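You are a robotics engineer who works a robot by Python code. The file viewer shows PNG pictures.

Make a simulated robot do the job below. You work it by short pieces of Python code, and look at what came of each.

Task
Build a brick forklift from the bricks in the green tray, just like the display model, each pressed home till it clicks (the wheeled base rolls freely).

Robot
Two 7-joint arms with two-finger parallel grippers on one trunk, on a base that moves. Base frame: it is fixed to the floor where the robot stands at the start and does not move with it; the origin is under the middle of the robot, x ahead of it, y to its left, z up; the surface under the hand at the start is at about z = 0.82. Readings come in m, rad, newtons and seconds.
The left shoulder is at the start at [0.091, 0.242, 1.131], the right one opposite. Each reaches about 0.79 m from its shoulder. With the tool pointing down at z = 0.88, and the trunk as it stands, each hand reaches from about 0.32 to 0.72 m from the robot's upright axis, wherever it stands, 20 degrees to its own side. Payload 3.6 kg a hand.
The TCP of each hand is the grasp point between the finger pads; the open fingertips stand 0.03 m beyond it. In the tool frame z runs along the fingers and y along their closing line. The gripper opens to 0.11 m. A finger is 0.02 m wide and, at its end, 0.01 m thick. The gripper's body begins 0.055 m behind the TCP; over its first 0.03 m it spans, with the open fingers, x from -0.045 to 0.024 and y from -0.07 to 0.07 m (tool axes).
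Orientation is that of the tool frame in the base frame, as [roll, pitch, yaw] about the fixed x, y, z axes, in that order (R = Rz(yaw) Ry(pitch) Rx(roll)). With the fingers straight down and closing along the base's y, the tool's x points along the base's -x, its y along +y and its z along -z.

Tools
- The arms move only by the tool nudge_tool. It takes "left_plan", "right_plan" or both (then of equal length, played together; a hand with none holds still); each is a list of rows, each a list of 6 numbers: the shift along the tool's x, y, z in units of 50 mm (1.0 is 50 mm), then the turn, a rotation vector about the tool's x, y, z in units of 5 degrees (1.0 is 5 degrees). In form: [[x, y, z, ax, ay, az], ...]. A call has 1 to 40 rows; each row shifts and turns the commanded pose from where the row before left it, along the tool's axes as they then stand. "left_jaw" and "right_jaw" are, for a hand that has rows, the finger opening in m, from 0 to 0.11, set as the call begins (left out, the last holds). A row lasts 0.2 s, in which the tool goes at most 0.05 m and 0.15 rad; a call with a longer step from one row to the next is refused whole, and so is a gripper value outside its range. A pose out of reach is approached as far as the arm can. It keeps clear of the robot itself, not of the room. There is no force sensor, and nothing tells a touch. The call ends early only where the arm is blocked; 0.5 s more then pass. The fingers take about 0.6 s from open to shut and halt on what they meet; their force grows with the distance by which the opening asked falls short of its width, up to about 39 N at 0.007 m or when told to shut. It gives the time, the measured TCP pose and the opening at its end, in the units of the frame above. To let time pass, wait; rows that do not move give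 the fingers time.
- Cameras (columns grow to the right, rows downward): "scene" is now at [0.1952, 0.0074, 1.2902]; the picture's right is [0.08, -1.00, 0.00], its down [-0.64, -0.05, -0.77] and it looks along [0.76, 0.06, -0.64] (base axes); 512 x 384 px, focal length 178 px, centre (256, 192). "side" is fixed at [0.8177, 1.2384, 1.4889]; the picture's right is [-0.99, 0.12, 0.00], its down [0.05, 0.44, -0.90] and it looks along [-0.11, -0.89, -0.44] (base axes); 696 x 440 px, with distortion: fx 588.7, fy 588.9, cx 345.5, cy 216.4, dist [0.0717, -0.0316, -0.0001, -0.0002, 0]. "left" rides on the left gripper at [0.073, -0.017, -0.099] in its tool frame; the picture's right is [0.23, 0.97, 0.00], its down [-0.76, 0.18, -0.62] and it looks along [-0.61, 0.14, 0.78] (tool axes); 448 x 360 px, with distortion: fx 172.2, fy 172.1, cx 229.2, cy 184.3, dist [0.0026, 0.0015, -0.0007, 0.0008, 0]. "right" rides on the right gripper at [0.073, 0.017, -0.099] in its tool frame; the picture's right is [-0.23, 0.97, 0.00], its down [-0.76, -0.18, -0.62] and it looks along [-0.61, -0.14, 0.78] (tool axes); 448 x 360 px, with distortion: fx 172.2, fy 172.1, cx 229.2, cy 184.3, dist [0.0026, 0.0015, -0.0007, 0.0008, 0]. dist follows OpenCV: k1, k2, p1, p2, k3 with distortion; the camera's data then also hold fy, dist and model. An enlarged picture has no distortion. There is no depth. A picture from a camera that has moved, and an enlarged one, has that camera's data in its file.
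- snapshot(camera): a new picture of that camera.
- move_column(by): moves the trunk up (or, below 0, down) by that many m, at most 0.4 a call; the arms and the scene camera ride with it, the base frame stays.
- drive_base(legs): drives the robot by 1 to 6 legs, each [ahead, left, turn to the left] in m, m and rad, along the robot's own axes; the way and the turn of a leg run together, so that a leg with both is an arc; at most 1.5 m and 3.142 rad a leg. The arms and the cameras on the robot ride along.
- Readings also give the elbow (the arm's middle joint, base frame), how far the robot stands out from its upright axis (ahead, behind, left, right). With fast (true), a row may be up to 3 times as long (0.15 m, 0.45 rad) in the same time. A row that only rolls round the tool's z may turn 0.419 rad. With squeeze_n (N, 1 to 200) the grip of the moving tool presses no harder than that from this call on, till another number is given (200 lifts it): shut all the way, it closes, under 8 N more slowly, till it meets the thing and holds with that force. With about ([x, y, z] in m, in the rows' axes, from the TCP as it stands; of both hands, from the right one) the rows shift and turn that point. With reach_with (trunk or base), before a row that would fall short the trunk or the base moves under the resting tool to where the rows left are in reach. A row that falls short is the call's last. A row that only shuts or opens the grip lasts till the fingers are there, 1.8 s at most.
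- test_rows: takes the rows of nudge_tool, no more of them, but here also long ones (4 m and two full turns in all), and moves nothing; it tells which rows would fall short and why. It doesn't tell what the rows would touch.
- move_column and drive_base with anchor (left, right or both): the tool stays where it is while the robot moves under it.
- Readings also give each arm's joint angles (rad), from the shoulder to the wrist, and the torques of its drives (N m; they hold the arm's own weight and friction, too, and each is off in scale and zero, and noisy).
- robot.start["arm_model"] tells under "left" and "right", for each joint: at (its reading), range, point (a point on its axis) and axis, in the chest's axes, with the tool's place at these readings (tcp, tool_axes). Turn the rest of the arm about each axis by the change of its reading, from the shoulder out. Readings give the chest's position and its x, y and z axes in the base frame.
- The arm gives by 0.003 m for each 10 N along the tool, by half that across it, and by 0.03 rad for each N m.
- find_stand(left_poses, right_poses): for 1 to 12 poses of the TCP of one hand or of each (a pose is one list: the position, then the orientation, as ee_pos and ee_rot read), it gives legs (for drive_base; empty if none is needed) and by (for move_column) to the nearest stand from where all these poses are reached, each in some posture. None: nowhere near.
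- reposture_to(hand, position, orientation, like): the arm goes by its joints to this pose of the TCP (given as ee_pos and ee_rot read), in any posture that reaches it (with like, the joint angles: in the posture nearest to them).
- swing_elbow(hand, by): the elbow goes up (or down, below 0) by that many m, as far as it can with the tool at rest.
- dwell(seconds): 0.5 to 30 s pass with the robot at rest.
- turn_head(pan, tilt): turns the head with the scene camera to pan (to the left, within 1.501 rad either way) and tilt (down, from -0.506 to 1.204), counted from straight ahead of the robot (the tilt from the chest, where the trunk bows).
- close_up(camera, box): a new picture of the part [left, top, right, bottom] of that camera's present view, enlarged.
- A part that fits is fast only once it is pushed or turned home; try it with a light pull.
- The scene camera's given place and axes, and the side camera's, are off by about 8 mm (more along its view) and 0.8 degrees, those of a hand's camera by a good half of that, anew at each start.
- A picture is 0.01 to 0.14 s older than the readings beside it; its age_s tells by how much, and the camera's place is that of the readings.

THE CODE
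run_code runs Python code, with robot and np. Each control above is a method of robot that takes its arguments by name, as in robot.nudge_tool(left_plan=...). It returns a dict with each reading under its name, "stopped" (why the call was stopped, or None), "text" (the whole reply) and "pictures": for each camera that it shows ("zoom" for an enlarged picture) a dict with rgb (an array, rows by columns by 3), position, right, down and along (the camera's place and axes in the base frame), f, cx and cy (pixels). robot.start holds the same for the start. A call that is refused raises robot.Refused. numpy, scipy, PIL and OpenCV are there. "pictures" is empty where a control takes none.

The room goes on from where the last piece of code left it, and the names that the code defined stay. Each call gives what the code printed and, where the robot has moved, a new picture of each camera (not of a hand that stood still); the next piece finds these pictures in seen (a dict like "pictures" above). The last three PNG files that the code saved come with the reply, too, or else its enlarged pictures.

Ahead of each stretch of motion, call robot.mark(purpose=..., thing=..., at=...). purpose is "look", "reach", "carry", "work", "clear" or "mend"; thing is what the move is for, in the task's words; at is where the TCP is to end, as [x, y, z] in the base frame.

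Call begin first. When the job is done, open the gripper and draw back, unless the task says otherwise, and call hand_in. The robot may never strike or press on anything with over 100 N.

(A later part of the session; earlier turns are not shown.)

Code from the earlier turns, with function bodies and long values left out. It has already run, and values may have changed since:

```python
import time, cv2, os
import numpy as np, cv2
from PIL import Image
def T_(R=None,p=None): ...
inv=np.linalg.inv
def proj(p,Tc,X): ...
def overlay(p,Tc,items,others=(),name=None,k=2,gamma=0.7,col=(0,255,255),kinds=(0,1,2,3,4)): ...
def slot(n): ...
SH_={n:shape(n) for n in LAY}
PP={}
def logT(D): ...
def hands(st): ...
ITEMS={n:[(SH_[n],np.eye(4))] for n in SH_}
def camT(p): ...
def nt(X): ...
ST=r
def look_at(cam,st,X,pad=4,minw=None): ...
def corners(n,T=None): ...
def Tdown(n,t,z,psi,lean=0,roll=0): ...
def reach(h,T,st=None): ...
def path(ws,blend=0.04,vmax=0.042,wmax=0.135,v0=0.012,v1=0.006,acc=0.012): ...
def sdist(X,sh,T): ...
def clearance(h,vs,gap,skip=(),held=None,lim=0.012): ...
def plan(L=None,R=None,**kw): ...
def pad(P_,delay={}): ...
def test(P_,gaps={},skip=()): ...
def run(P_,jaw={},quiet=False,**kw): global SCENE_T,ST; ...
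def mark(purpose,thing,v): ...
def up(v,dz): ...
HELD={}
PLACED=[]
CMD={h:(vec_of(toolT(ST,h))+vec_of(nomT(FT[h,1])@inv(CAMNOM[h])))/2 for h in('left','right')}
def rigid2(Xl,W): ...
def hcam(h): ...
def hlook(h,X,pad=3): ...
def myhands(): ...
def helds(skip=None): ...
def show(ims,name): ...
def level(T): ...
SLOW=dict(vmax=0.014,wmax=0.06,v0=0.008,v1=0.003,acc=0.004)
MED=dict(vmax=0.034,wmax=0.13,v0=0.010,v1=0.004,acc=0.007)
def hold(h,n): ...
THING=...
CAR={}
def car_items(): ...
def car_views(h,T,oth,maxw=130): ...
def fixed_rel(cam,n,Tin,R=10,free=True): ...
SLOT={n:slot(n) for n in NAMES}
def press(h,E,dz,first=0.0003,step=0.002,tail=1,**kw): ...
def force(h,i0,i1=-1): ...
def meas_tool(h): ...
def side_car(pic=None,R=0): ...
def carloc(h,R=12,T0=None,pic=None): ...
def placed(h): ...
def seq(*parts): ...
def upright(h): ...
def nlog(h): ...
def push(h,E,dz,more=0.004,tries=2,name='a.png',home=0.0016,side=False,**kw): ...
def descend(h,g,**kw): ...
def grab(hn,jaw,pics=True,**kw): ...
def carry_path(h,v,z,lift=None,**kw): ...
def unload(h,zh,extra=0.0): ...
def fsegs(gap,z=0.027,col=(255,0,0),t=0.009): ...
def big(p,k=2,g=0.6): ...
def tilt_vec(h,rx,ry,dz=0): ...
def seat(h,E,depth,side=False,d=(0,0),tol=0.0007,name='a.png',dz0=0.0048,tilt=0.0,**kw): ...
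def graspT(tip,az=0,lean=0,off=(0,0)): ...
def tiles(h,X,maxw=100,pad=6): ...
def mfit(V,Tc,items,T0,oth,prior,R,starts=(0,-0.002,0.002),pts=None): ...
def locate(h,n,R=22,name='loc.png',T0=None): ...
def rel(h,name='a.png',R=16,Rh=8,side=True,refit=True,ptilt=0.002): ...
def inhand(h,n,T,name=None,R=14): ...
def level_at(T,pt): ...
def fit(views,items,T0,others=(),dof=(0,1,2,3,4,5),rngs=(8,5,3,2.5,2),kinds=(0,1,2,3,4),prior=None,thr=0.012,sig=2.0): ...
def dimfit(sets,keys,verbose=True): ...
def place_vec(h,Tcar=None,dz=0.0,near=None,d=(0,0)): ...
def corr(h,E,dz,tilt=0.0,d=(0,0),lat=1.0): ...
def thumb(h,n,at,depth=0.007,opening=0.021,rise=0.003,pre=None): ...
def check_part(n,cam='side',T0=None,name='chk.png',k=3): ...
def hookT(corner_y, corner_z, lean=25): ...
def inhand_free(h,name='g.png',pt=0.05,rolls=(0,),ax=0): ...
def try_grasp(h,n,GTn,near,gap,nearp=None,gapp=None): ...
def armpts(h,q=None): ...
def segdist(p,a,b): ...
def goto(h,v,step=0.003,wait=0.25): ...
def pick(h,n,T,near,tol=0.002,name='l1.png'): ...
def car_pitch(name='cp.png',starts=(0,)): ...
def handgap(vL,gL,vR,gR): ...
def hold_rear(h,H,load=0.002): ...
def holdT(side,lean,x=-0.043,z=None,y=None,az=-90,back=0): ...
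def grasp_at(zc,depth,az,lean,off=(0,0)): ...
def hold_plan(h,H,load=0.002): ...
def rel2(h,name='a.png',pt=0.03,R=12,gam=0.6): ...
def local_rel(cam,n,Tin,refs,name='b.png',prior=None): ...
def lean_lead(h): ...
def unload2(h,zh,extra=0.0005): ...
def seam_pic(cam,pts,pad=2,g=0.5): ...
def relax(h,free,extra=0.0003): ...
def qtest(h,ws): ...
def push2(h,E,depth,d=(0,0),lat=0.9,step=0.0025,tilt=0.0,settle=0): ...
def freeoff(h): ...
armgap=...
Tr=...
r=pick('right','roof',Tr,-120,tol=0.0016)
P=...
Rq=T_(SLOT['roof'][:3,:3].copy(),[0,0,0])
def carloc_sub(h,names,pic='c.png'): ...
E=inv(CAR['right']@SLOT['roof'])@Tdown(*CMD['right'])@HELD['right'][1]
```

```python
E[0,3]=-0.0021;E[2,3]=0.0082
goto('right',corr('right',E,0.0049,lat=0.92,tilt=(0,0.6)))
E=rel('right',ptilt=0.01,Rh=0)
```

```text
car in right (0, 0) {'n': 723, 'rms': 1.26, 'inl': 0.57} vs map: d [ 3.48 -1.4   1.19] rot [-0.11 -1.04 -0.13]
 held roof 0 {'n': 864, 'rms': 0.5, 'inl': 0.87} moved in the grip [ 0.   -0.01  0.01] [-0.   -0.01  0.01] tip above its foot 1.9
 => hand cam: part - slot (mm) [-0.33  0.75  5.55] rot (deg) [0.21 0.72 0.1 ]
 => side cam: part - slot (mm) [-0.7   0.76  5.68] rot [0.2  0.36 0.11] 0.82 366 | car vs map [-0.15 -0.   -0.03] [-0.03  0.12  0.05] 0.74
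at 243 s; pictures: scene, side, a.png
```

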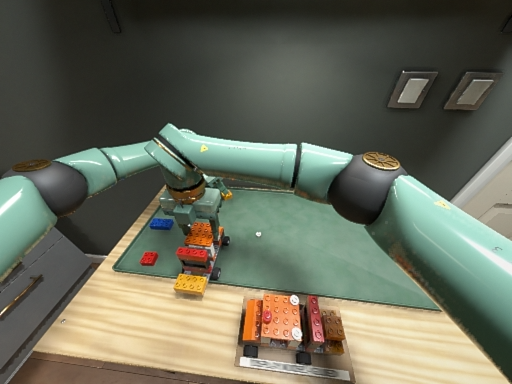

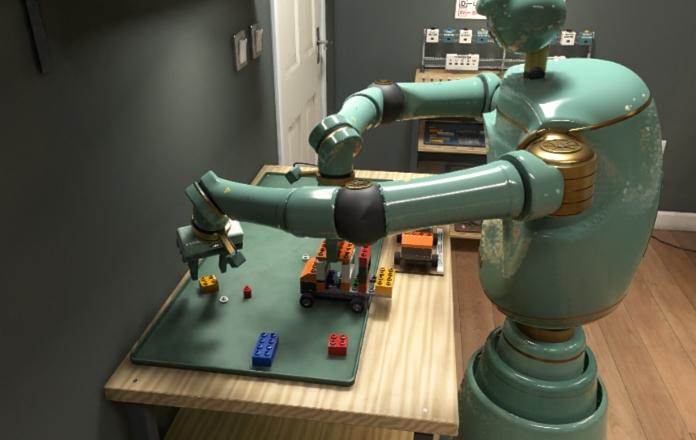

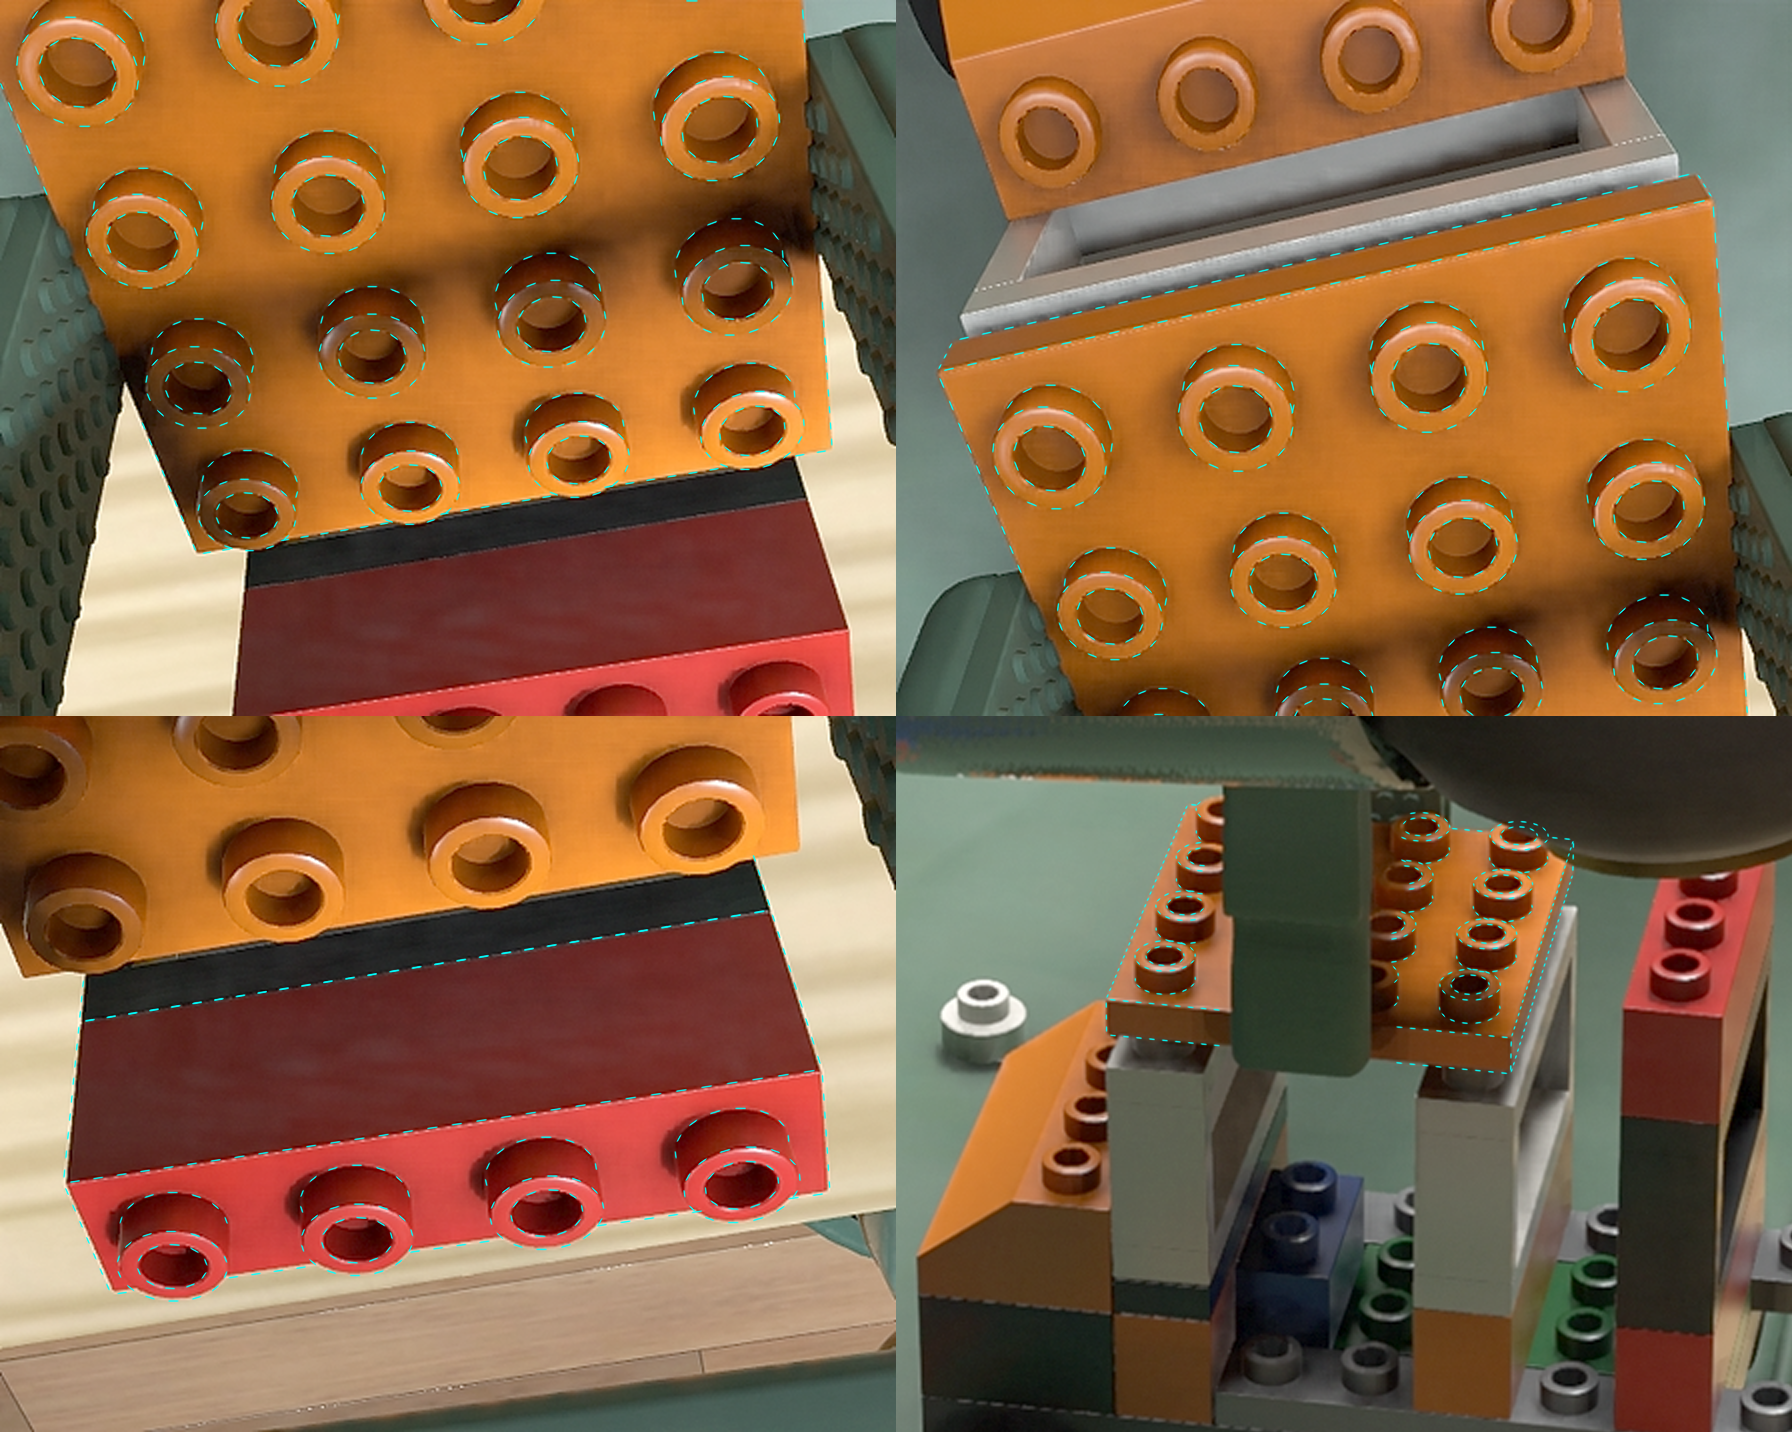

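```python
def side_local(n,Tin,refs,prior=None,name=None):
    T0=PP['base'];p=look_at('side',ST,np.vstack([corners('base'),corners(n,T0@Tin)]));Tc=camT(p);hs=hands(ST)
    it=[(SH_[m],SLOT[m]) for m in refs];rest=[(SH_[m],SLOT[m]) for m in PLACED if m not in refs and m!=n]+[(SH_['base'],np.eye(4))]
    T,info=fit([(p,Tc)],it,T0,hs+[(s,T0@t) for s,t in rest]+[(SH_[n],T0@Tin)],rngs=(6,4,2.5,2),prior=[0.003,0.003,0.0004,0.002,0.004,0.01])
    o2=hs+[(s,T@t) for s,t in it+rest]
    T1,i2=fit([(p,Tc)],ITEMS[n],T@Tin,o2,rngs=(6,4,2.5,2),prior=prior or [0.001,0.0001,0.001,0.004,0.02,0.002]);E=inv(T@SLOT[n])@T1
    print(' => side, local: part - slot',np.round(E[:3,3]*1000,2),'rot',np.round(np.degrees(logT(E)[3:]),2),i2,info,'car pitch %.2f'%np.degrees(logT(inv(T0)@T)[4]))
    if name:
        a=big(p,3);uv=(proj(p,Tc,T1[:3,3][None])[0]*3).astype(int);x0=max(0,uv[0]-750);y0=max(0,uv[1]-400);Image.fromarray(a[y0:y0+750,x0:x0+1500]).save(name)
    return E
Ein=T_(None,E[:3,3])
Es=side_local('roof',SLOT['roof']@Ein,['ww1','ww2','or2','or1','blkpl','slope','red1','bw'])
```

```text
=> side, local: part - slot [-0.62  0.75  5.55] rot [0.04 0.03 0.01] {'n': 364, 'rms': 0.41, 'inl': 0.86} {'n': 878, 'rms': 0.73, 'inl': 0.69} car pitch 0.11
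at 243 s; pictures: 940_zoom.png
```

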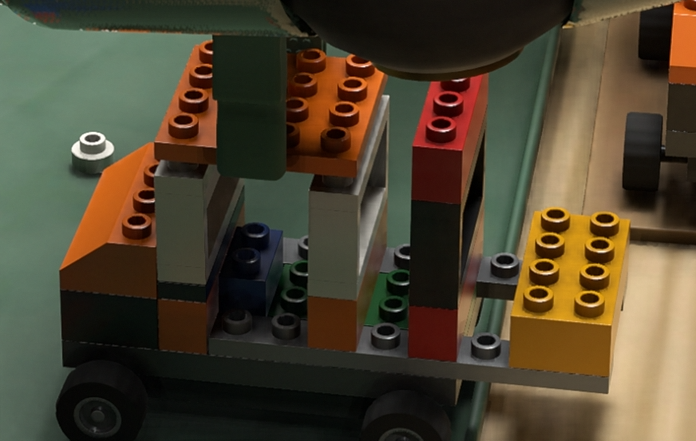

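```python
Ein=T_(None,[-0.0006,0.00072,0.00555])
v1=corr('right',Ein,0.0052,lat=1.05);v2=corr('right',Ein,0.0042,lat=1.05)
run({'right':[v1,v2,v2]},quiet=True);time.sleep(0.25)
E=rel('right',ptilt=0.01,Rh=0,side=False,name=None)
Es=side_local('roof',SLOT['roof']@T_(None,E[:3,3]),['ww1','ww2','or2','or1','blkpl','slope','red1','bw'])
Ein=T_(None,Es[:3,3]);free=freeoff('right')
if np.abs(Ein[:2,3]).max()<0.0005:
    zh=push2('right',Ein,-0.0105,lat=0.7)
    E=rel('right',ptilt=0.01,Rh=0,side=False)
    Es=side_local('roof',SLOT['roof']@T_(None,E[:3,3]),['ww1','ww2','or2','or1','blkpl','slope','red1','bw'],name='chk.png')
```

```text
car in right (0, 8) {'n': 674, 'rms': 0.96, 'inl': 0.63} vs map: d [ 2.85 -0.79  1.33] rot [-0.04 -0.57 -0.13]
 held roof 0 {'n': 863, 'rms': 0.5, 'inl': 0.87} moved in the grip [-0. -0.  0.] [ 0.    0.01 -0.  ] tip above its foot 1.9
 => hand cam: part - slot (mm) [ 0.34 -0.53  4.04] rot (deg) [0.14 0.25 0.1 ]
 => side, local: part - slot [ 0.14 -0.53  4.32] rot [ 0.01  0.09 -0.01] {'n': 386, 'rms': 0.44, 'inl': 0.9} {'n': 835, 'rms': 0.75, 'inl': 0.67} car pitch 0.11
at 244 s; pictures: scene, side, 945_zoom.png, 946_zoom.png, 947_zoom.png
```

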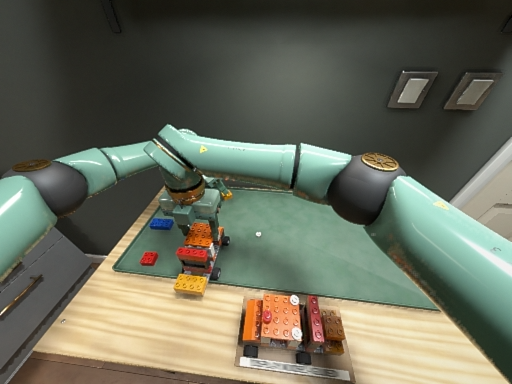

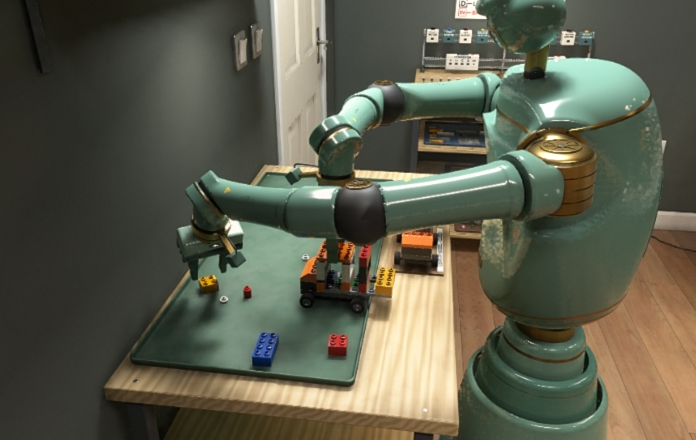

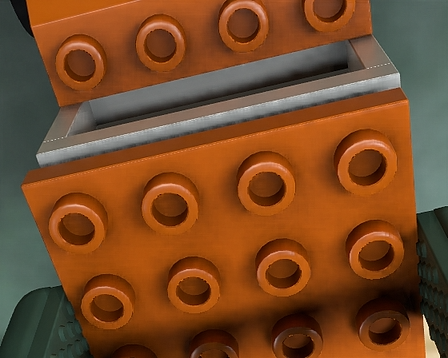

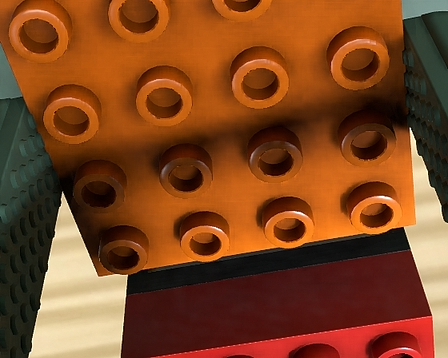

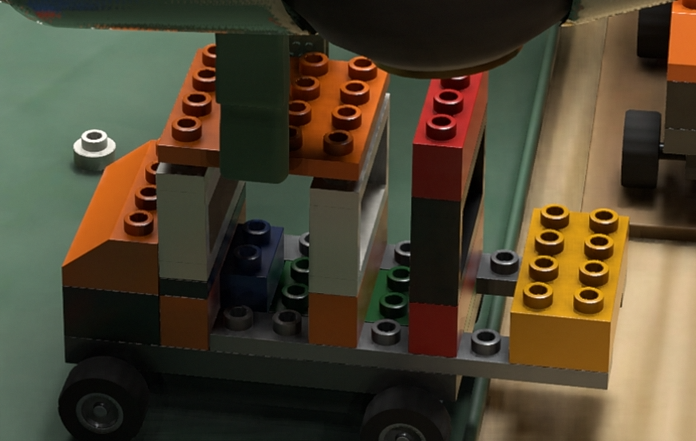

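```python
zh=push2('right',Ein,-0.0105,lat=0.8)
E=rel('right',ptilt=0.01,Rh=0,side=False)
Es=side_local('roof',SLOT['roof']@T_(None,E[:3,3]),['ww1','ww2','or2','or1','blkpl','slope','red1','bw'],name='chk.png')
```

```text
right t=246.2 at [635.  435.6 951.3] [-1.8179e+02  8.0000e-01  1.5000e-01] meas-cmd [ 0.17 -0.94  9.64] [0.05 0.56 0.15] gap 0.0627 q [1.78, -0.29, -1.555, 1.141, -2.18, 1.934, 0.857] tq [5.73, 0.72, -1.25, 0.36, -0.24, -0.37, -0.04]
force [ 1.1 -0.2 23.1]
 car in right (4, 13) {'n': 681, 'rms': 0.57, 'inl': 0.76} vs map: d [ 1.64 -0.71 -8.81] rot [ 0.05  0.34 -0.07]
 held roof 0 {'n': 870, 'rms': 0.49, 'inl': 0.85} moved in the grip [-0.08  0.    0.88] [ 0.03  1.89 -0.01] tip above its foot 1.0
 => hand cam: part - slot (mm) [ 0.32 -0.09  0.24] rot (deg) [0.08 1.23 0.03]
 => side, local: part - slot [ 0.1  -0.08  0.65] rot [ 0.03  1.33 -0.03] {'n': 391, 'rms': 0.5, 'inl': 0.86} {'n': 830, 'rms': 0.63, 'inl': 0.78} car pitch 0.03
at 246 s; pictures: scene, right, side, a.png, chk.png
```

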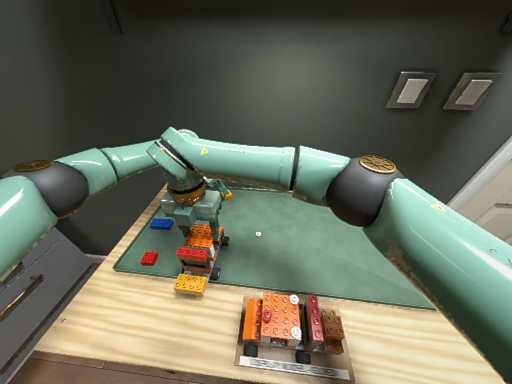

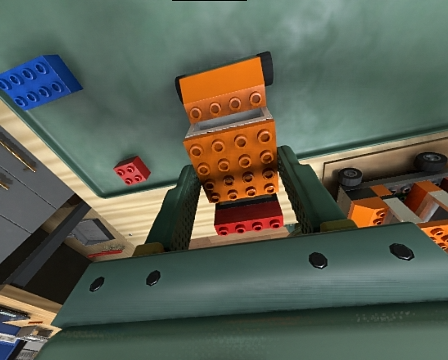

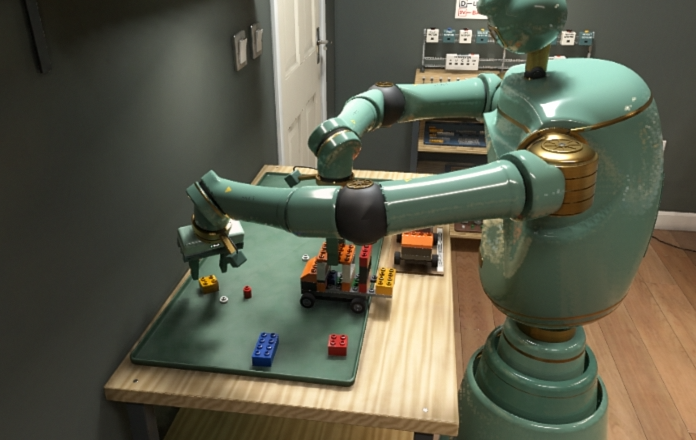

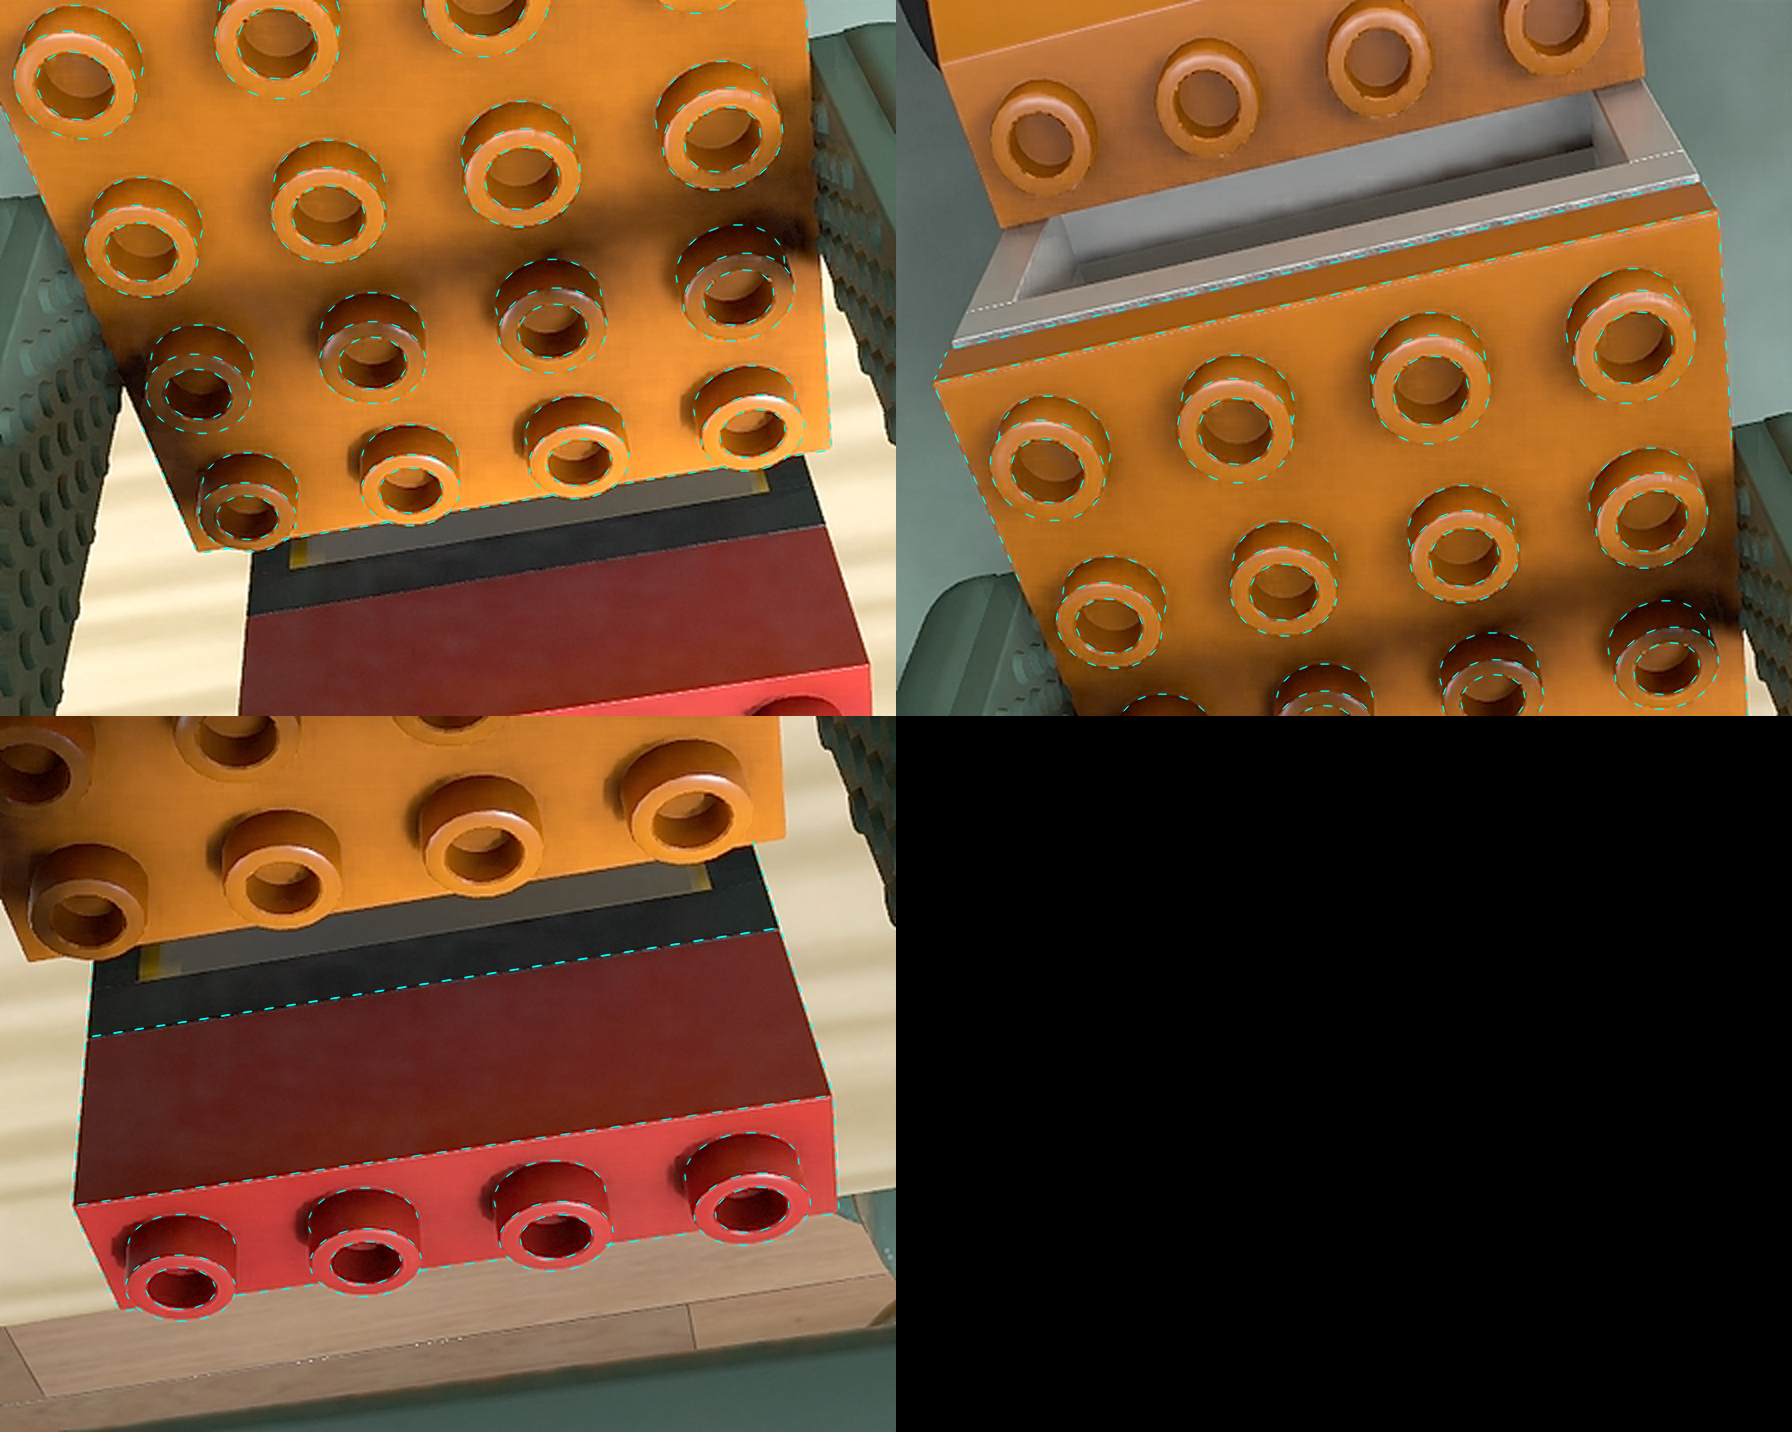

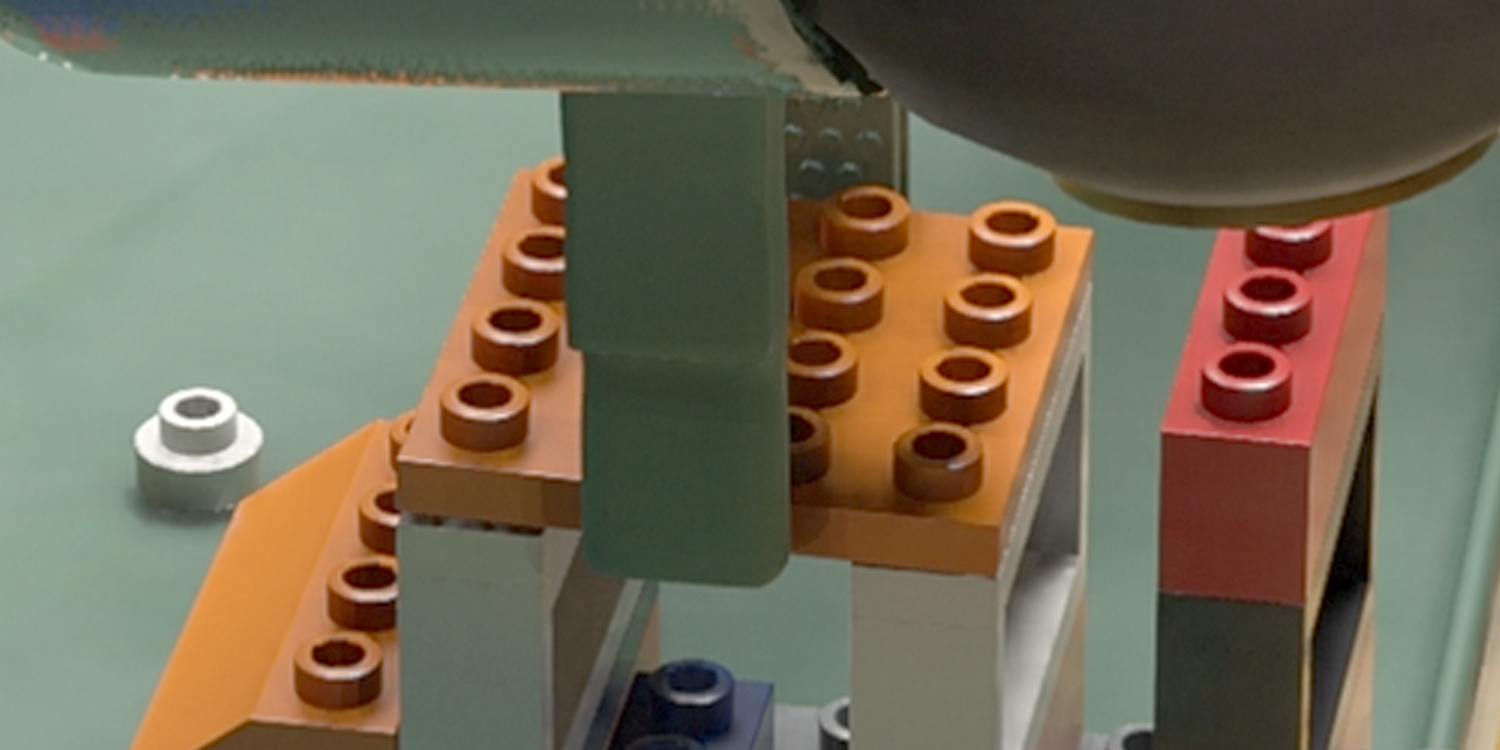

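```python
import inspect
print(HELD.keys(), PLACED)
print(SH_['roof'].dims, SLOT['roof'][:3,3])
for n in ['wr1','wr2','redr','yel22','ww2','yel24','bw','ww1']: print(n,SH_[n].dims,np.round(SLOT[n][:3,3]*1000,1))
E=side_local('roof',SLOT['roof'],['yel24','ww2','bw','red2'],name='roof_side.png')
p=robot.snapshot(camera='right')['pictures']['right'];Image.fromarray(p['rgb']).resize((896,720)).save('r.png')
p=robot.snapshot(camera='side')['pictures']['side'];Image.fromarray(p['rgb']).save('s.png')
```

```text
dict_keys(['right']) ['blk24', 'or1', 'blkpl', 'slope', 'ww1', 'greyR', 'greyL', 'green', 'blue12', 'or2', 'red1', 'bw', 'red2', 'yel24', 'ww2']
(4, 4, 1) [0.    0.    0.064]
wr1 (1, 1, 1) [ 24.  -24.   70.4]
wr2 (1, 1, 1) [24.  24.  70.4]
redr (1, 1, 3) [-24.   -8.   70.4]
yel22 (2, 2, 3) [96.   0.  25.6]
ww2 (1, 4, 6) [24.   0.  25.6]
yel24 (2, 4, 3) [96.   0.   6.4]
bw (1, 4, 6) [56.   0.  25.6]
ww1 (1, 4, 6) [-24.    0.   25.6]
 => side, local: part - slot [-0.09  0.    0.51] rot [ 0.05  1.19 -0.01] {'n': 359, 'rms': 0.44, 'inl': 0.9} {'n': 865, 'rms': 0.61, 'inl': 0.77} car pitch 0.16
at 246 s; pictures: roof_side.png, r.png, s.png
```

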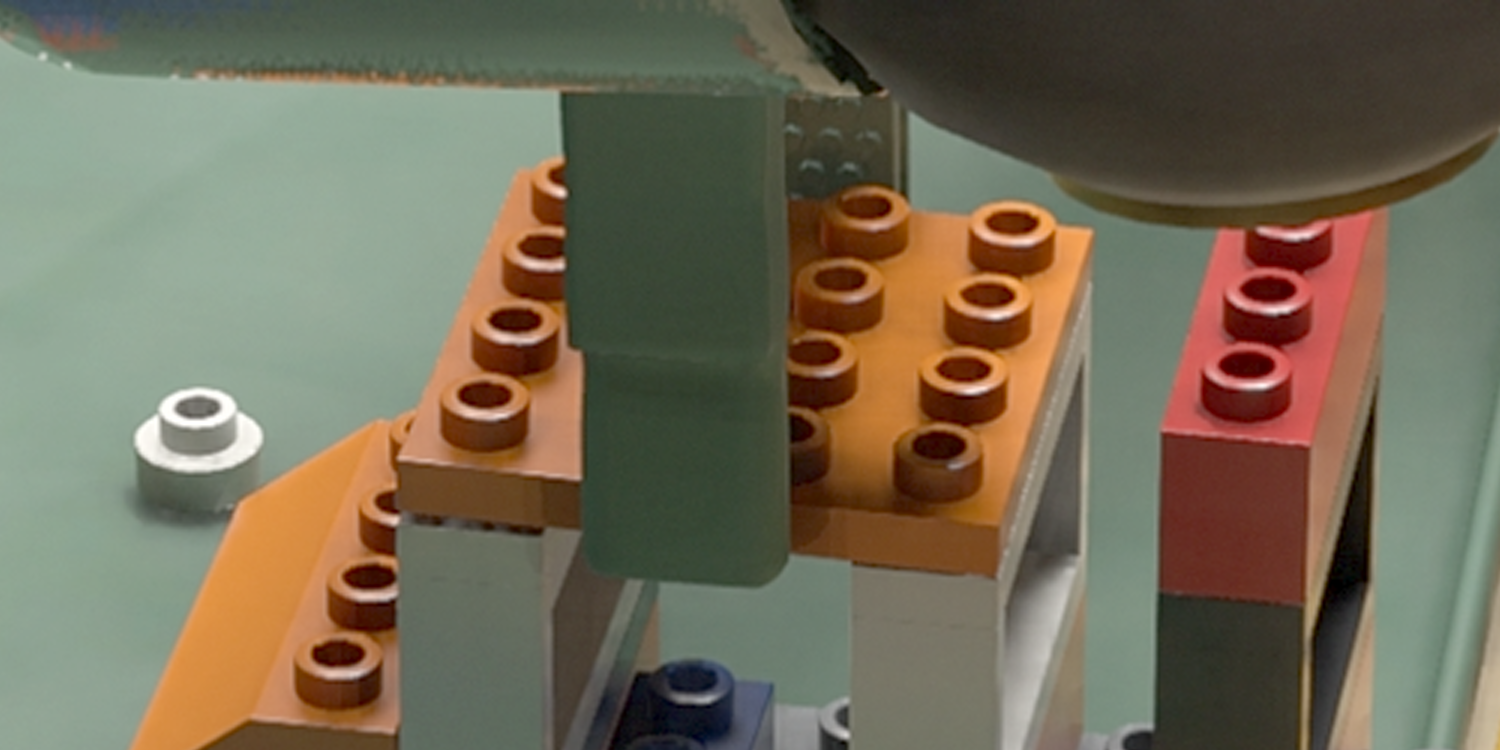

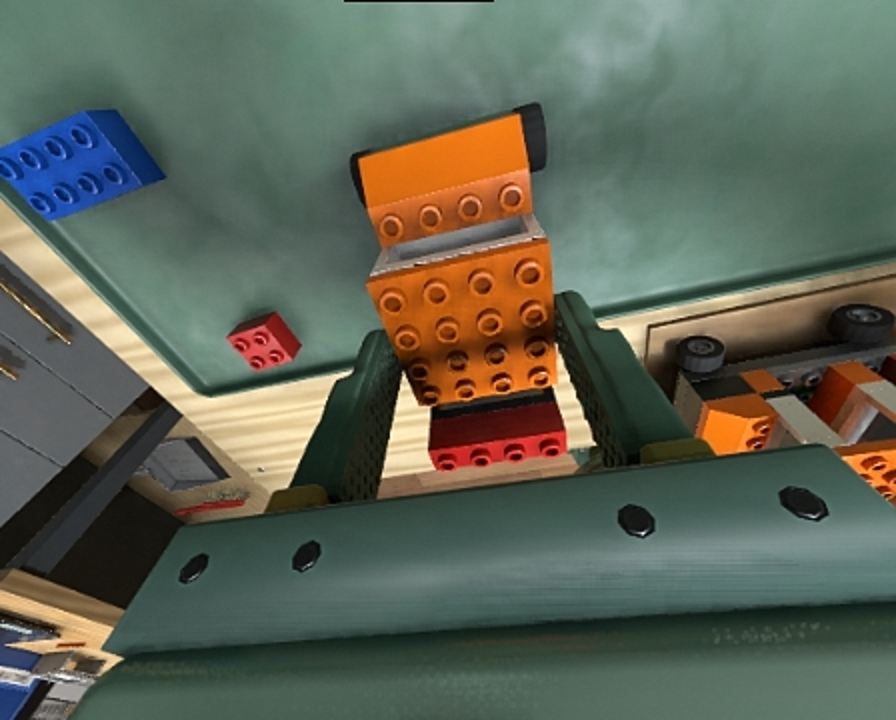

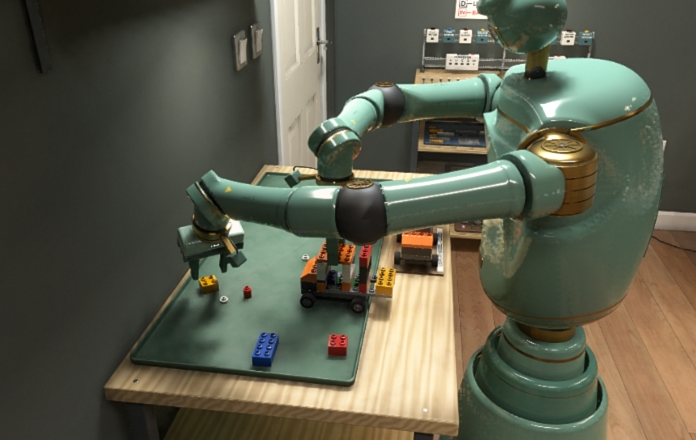

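```python
mark('mend',THING['roof'],zh)
unload('right',zh[2],0.0003)
placed('right')
carloc('right')
tv=thumb('right','roof',(-0.024,0));print(np.round(tv,4),np.round(CMD['right'],4))
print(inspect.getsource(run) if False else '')
print(ST['right'] if isinstance(ST,dict) and 'right' in ST else list(ST.keys()))
```

```text
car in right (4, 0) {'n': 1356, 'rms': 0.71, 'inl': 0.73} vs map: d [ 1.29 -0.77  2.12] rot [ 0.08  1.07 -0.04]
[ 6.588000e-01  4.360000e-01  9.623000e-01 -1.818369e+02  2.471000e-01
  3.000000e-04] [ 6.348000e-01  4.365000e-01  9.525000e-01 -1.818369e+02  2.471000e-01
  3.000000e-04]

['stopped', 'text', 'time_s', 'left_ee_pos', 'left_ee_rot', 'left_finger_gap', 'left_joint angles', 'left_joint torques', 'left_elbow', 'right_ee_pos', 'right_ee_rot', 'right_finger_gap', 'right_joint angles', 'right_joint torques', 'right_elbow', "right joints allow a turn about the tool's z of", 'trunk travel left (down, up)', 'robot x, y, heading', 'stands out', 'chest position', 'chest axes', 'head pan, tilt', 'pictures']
at 247 s; pictures: scene, side, 961_zoom.png, 962_zoom.png, 963_zoom.png
```

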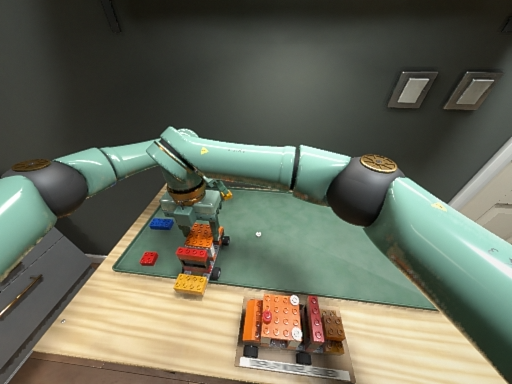

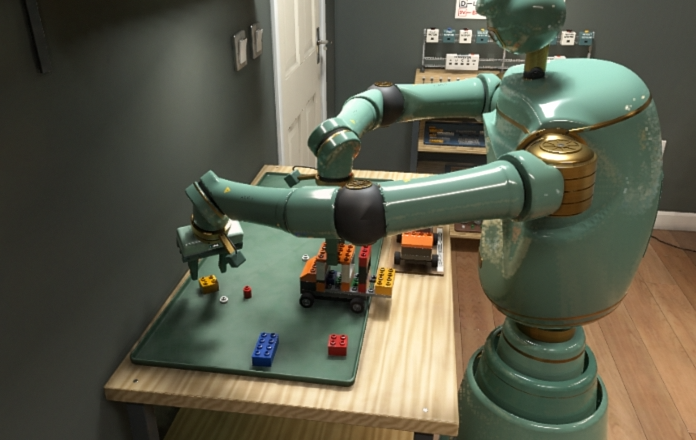

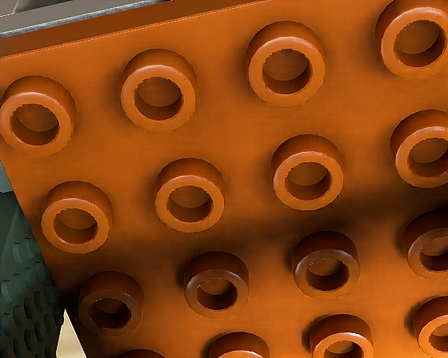

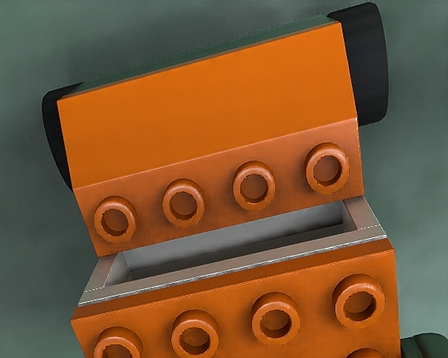

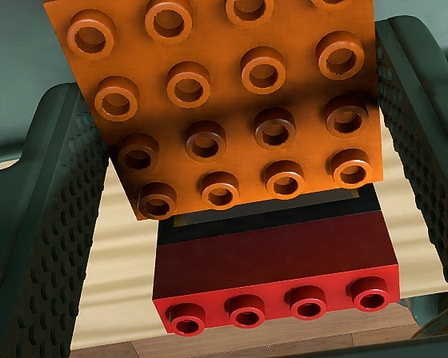

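```python
v=CMD['right'].copy()
print('handgap',handgap(CMD['left'],0.046,tv,0.007),armgap(tv,0.007,'right','left'),armgap(CMD['left'],0.046,'left','right'),reach('right',Tdown(*tv)))
a=v.copy();a[2]=tv[2]+0.006
print(clearance('right',[a,up(tv,0.005)],0.07),clearance('right',[up(tv,0.005)],0.007))
```

```text
handgap (72, 'wrist', 'camera') 0.079 0.172 err 0.000 q=[ 1.81 -0.32 -1.56  1.02 -2.16  1.94  0.76] elbow z 1.15
{'base': (9.4, 'finger', 1.0)} {'base': (7.5, 'finger', 0.0)}
at 247 s; pictures: none, as the robot has not moved
```

```python
print(armgap(v,0.063,'right','left'),armgap(up(tv,0.005),0.007,'right','left'))
P={'right':path([v,a,up(tv,0.005),up(tv,-0.008)],**SLOW,blend=0.003)}
print(test(P,{'right':0.007,'left':0.046}))
print(ST['left_elbow'],nt(np.array(ST['left_elbow'])))
```

```text
0.093 0.079
rows 6 every row is in reach
 clear right {'base': (-1.6, 'finger', 4.0)}
True
[0.7058, 0.4678, 1.108] [0.569 0.627 1.108]
at 247 s; pictures: scene, side
```

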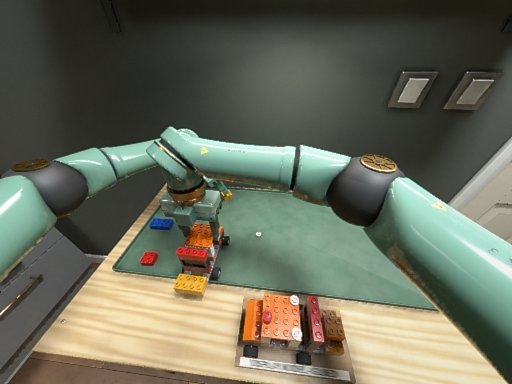

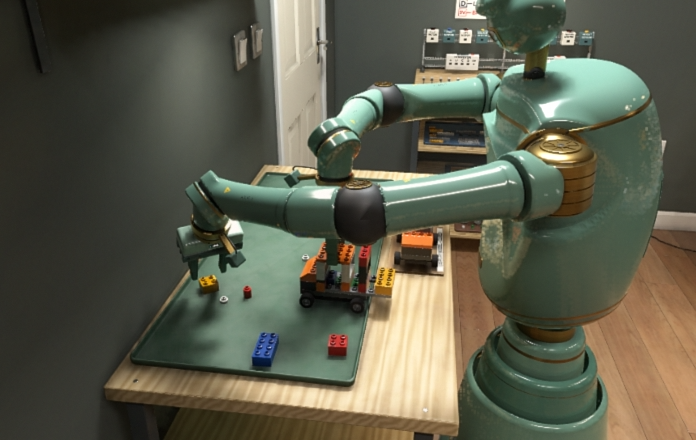

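```python
tv=thumb('right','roof',(-0.0235,0))
mark('mend',THING['roof'],tv)
run({'right':[v,v]+path([v,a],**SLOW)},{'right':0.071},quiet=True)
i0=nlog('right')
run({'right':pad(path([a,up(tv,0.005)],**SLOW),5)},{'right':0.007},quiet=True)
print(ST['right_finger_gap'])
free=freeoff('right');print(free)
i0=nlog('right')
run({'right':[up(tv,0.002),up(tv,-0.001),up(tv,-0.0035),up(tv,-0.006),up(tv,-0.008),up(tv,-0.008)]});print(force('right',i0))
E=side_local('roof',SLOT['roof'],['yel24','ww2','bw','red2'],name='roof_side.png')
```

```text
Traceback (most recent call last):
  File "code159", line 5, in <module>
    run({'right':pad(path([a,up(tv,0.005)],**SLOW),5)},{'right':0.007},quiet=True)
                 ~~~^^^^^^^^^^^^^^^^^^^^^^^^^^^^^^^^^
AttributeError: 'list' object has no attribute 'items'
at 249 s; pictures: scene, right, side
```

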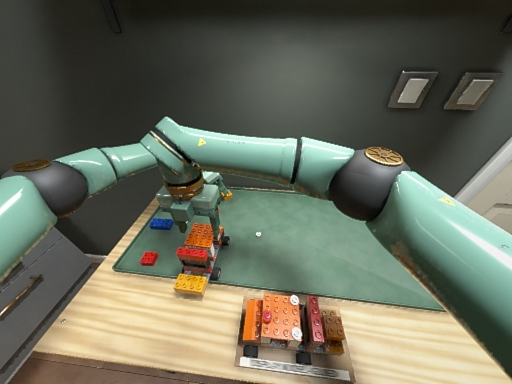

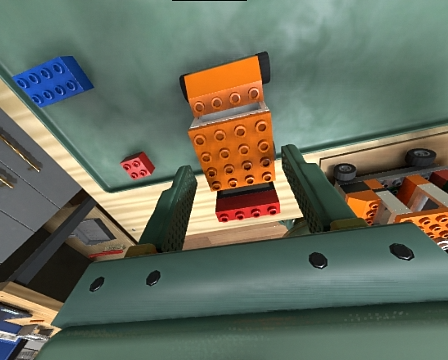

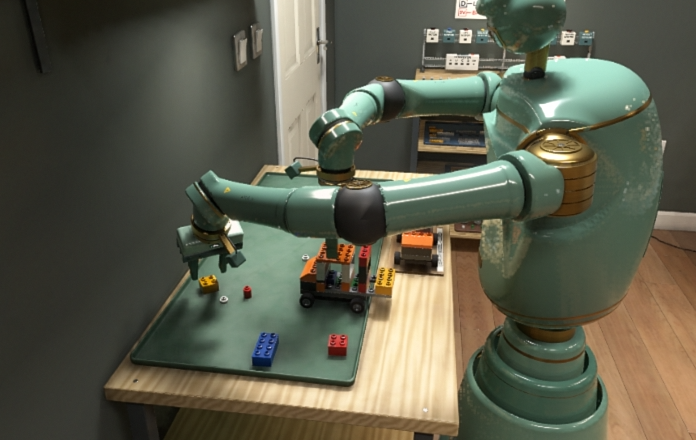

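```python
carloc('right');tv=thumb('right','roof',(-0.0235,0));print(np.round(tv,4))
a=CMD['right'].copy();b=up(tv,0.005)
run({'right':[a+(b-a)*s for s in(0.2,0.5,0.8,1,1)]},{'right':0.007},quiet=True)
print(ST['right_finger_gap'])
free=freeoff('right');print(free)
i0=nlog('right')
run({'right':[up(tv,0.002),up(tv,-0.001),up(tv,-0.0035),up(tv,-0.006),up(tv,-0.008),up(tv,-0.008)]});print(force('right',i0))
E=side_local('roof',SLOT['roof'],['yel24','ww2','bw','red2'],name='roof_side.png')
```

```text
car in right (2, 1) {'n': 1386, 'rms': 0.81, 'inl': 0.7} vs map: d [ 1.55 -0.23  1.7 ] rot [0.12 0.34 0.02]
[ 6.590000e-01  4.355000e-01  9.616000e-01 -1.818369e+02  2.471000e-01
  3.000000e-04]
0.0067
[ 0.9128538 -1.3349699 -1.8304675]
right t=251.2 at [660.  434.5 960.9] [-1.819e+02 -6.000e-02  9.000e-02] meas-cmd [ 1.03 -1.    7.27] [-0.06 -0.3   0.09] gap 0.0067 q [1.803, -0.305, -1.545, 1.04, -2.187, 1.951, 0.764] tq [8.67, 0.23, 0.5, -0.4, 0.09, -0.08, -0.15]
[-2.  -5.2 19.4]
 => side, local: part - slot [-0.1   0.   -0.06] rot [ 0.05 -0.19  0.  ] {'n': 544, 'rms': 0.47, 'inl': 0.87} {'n': 857, 'rms': 0.6, 'inl': 0.76} car pitch 0.15
at 251 s; pictures: scene, right, side, roof_side.png
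```

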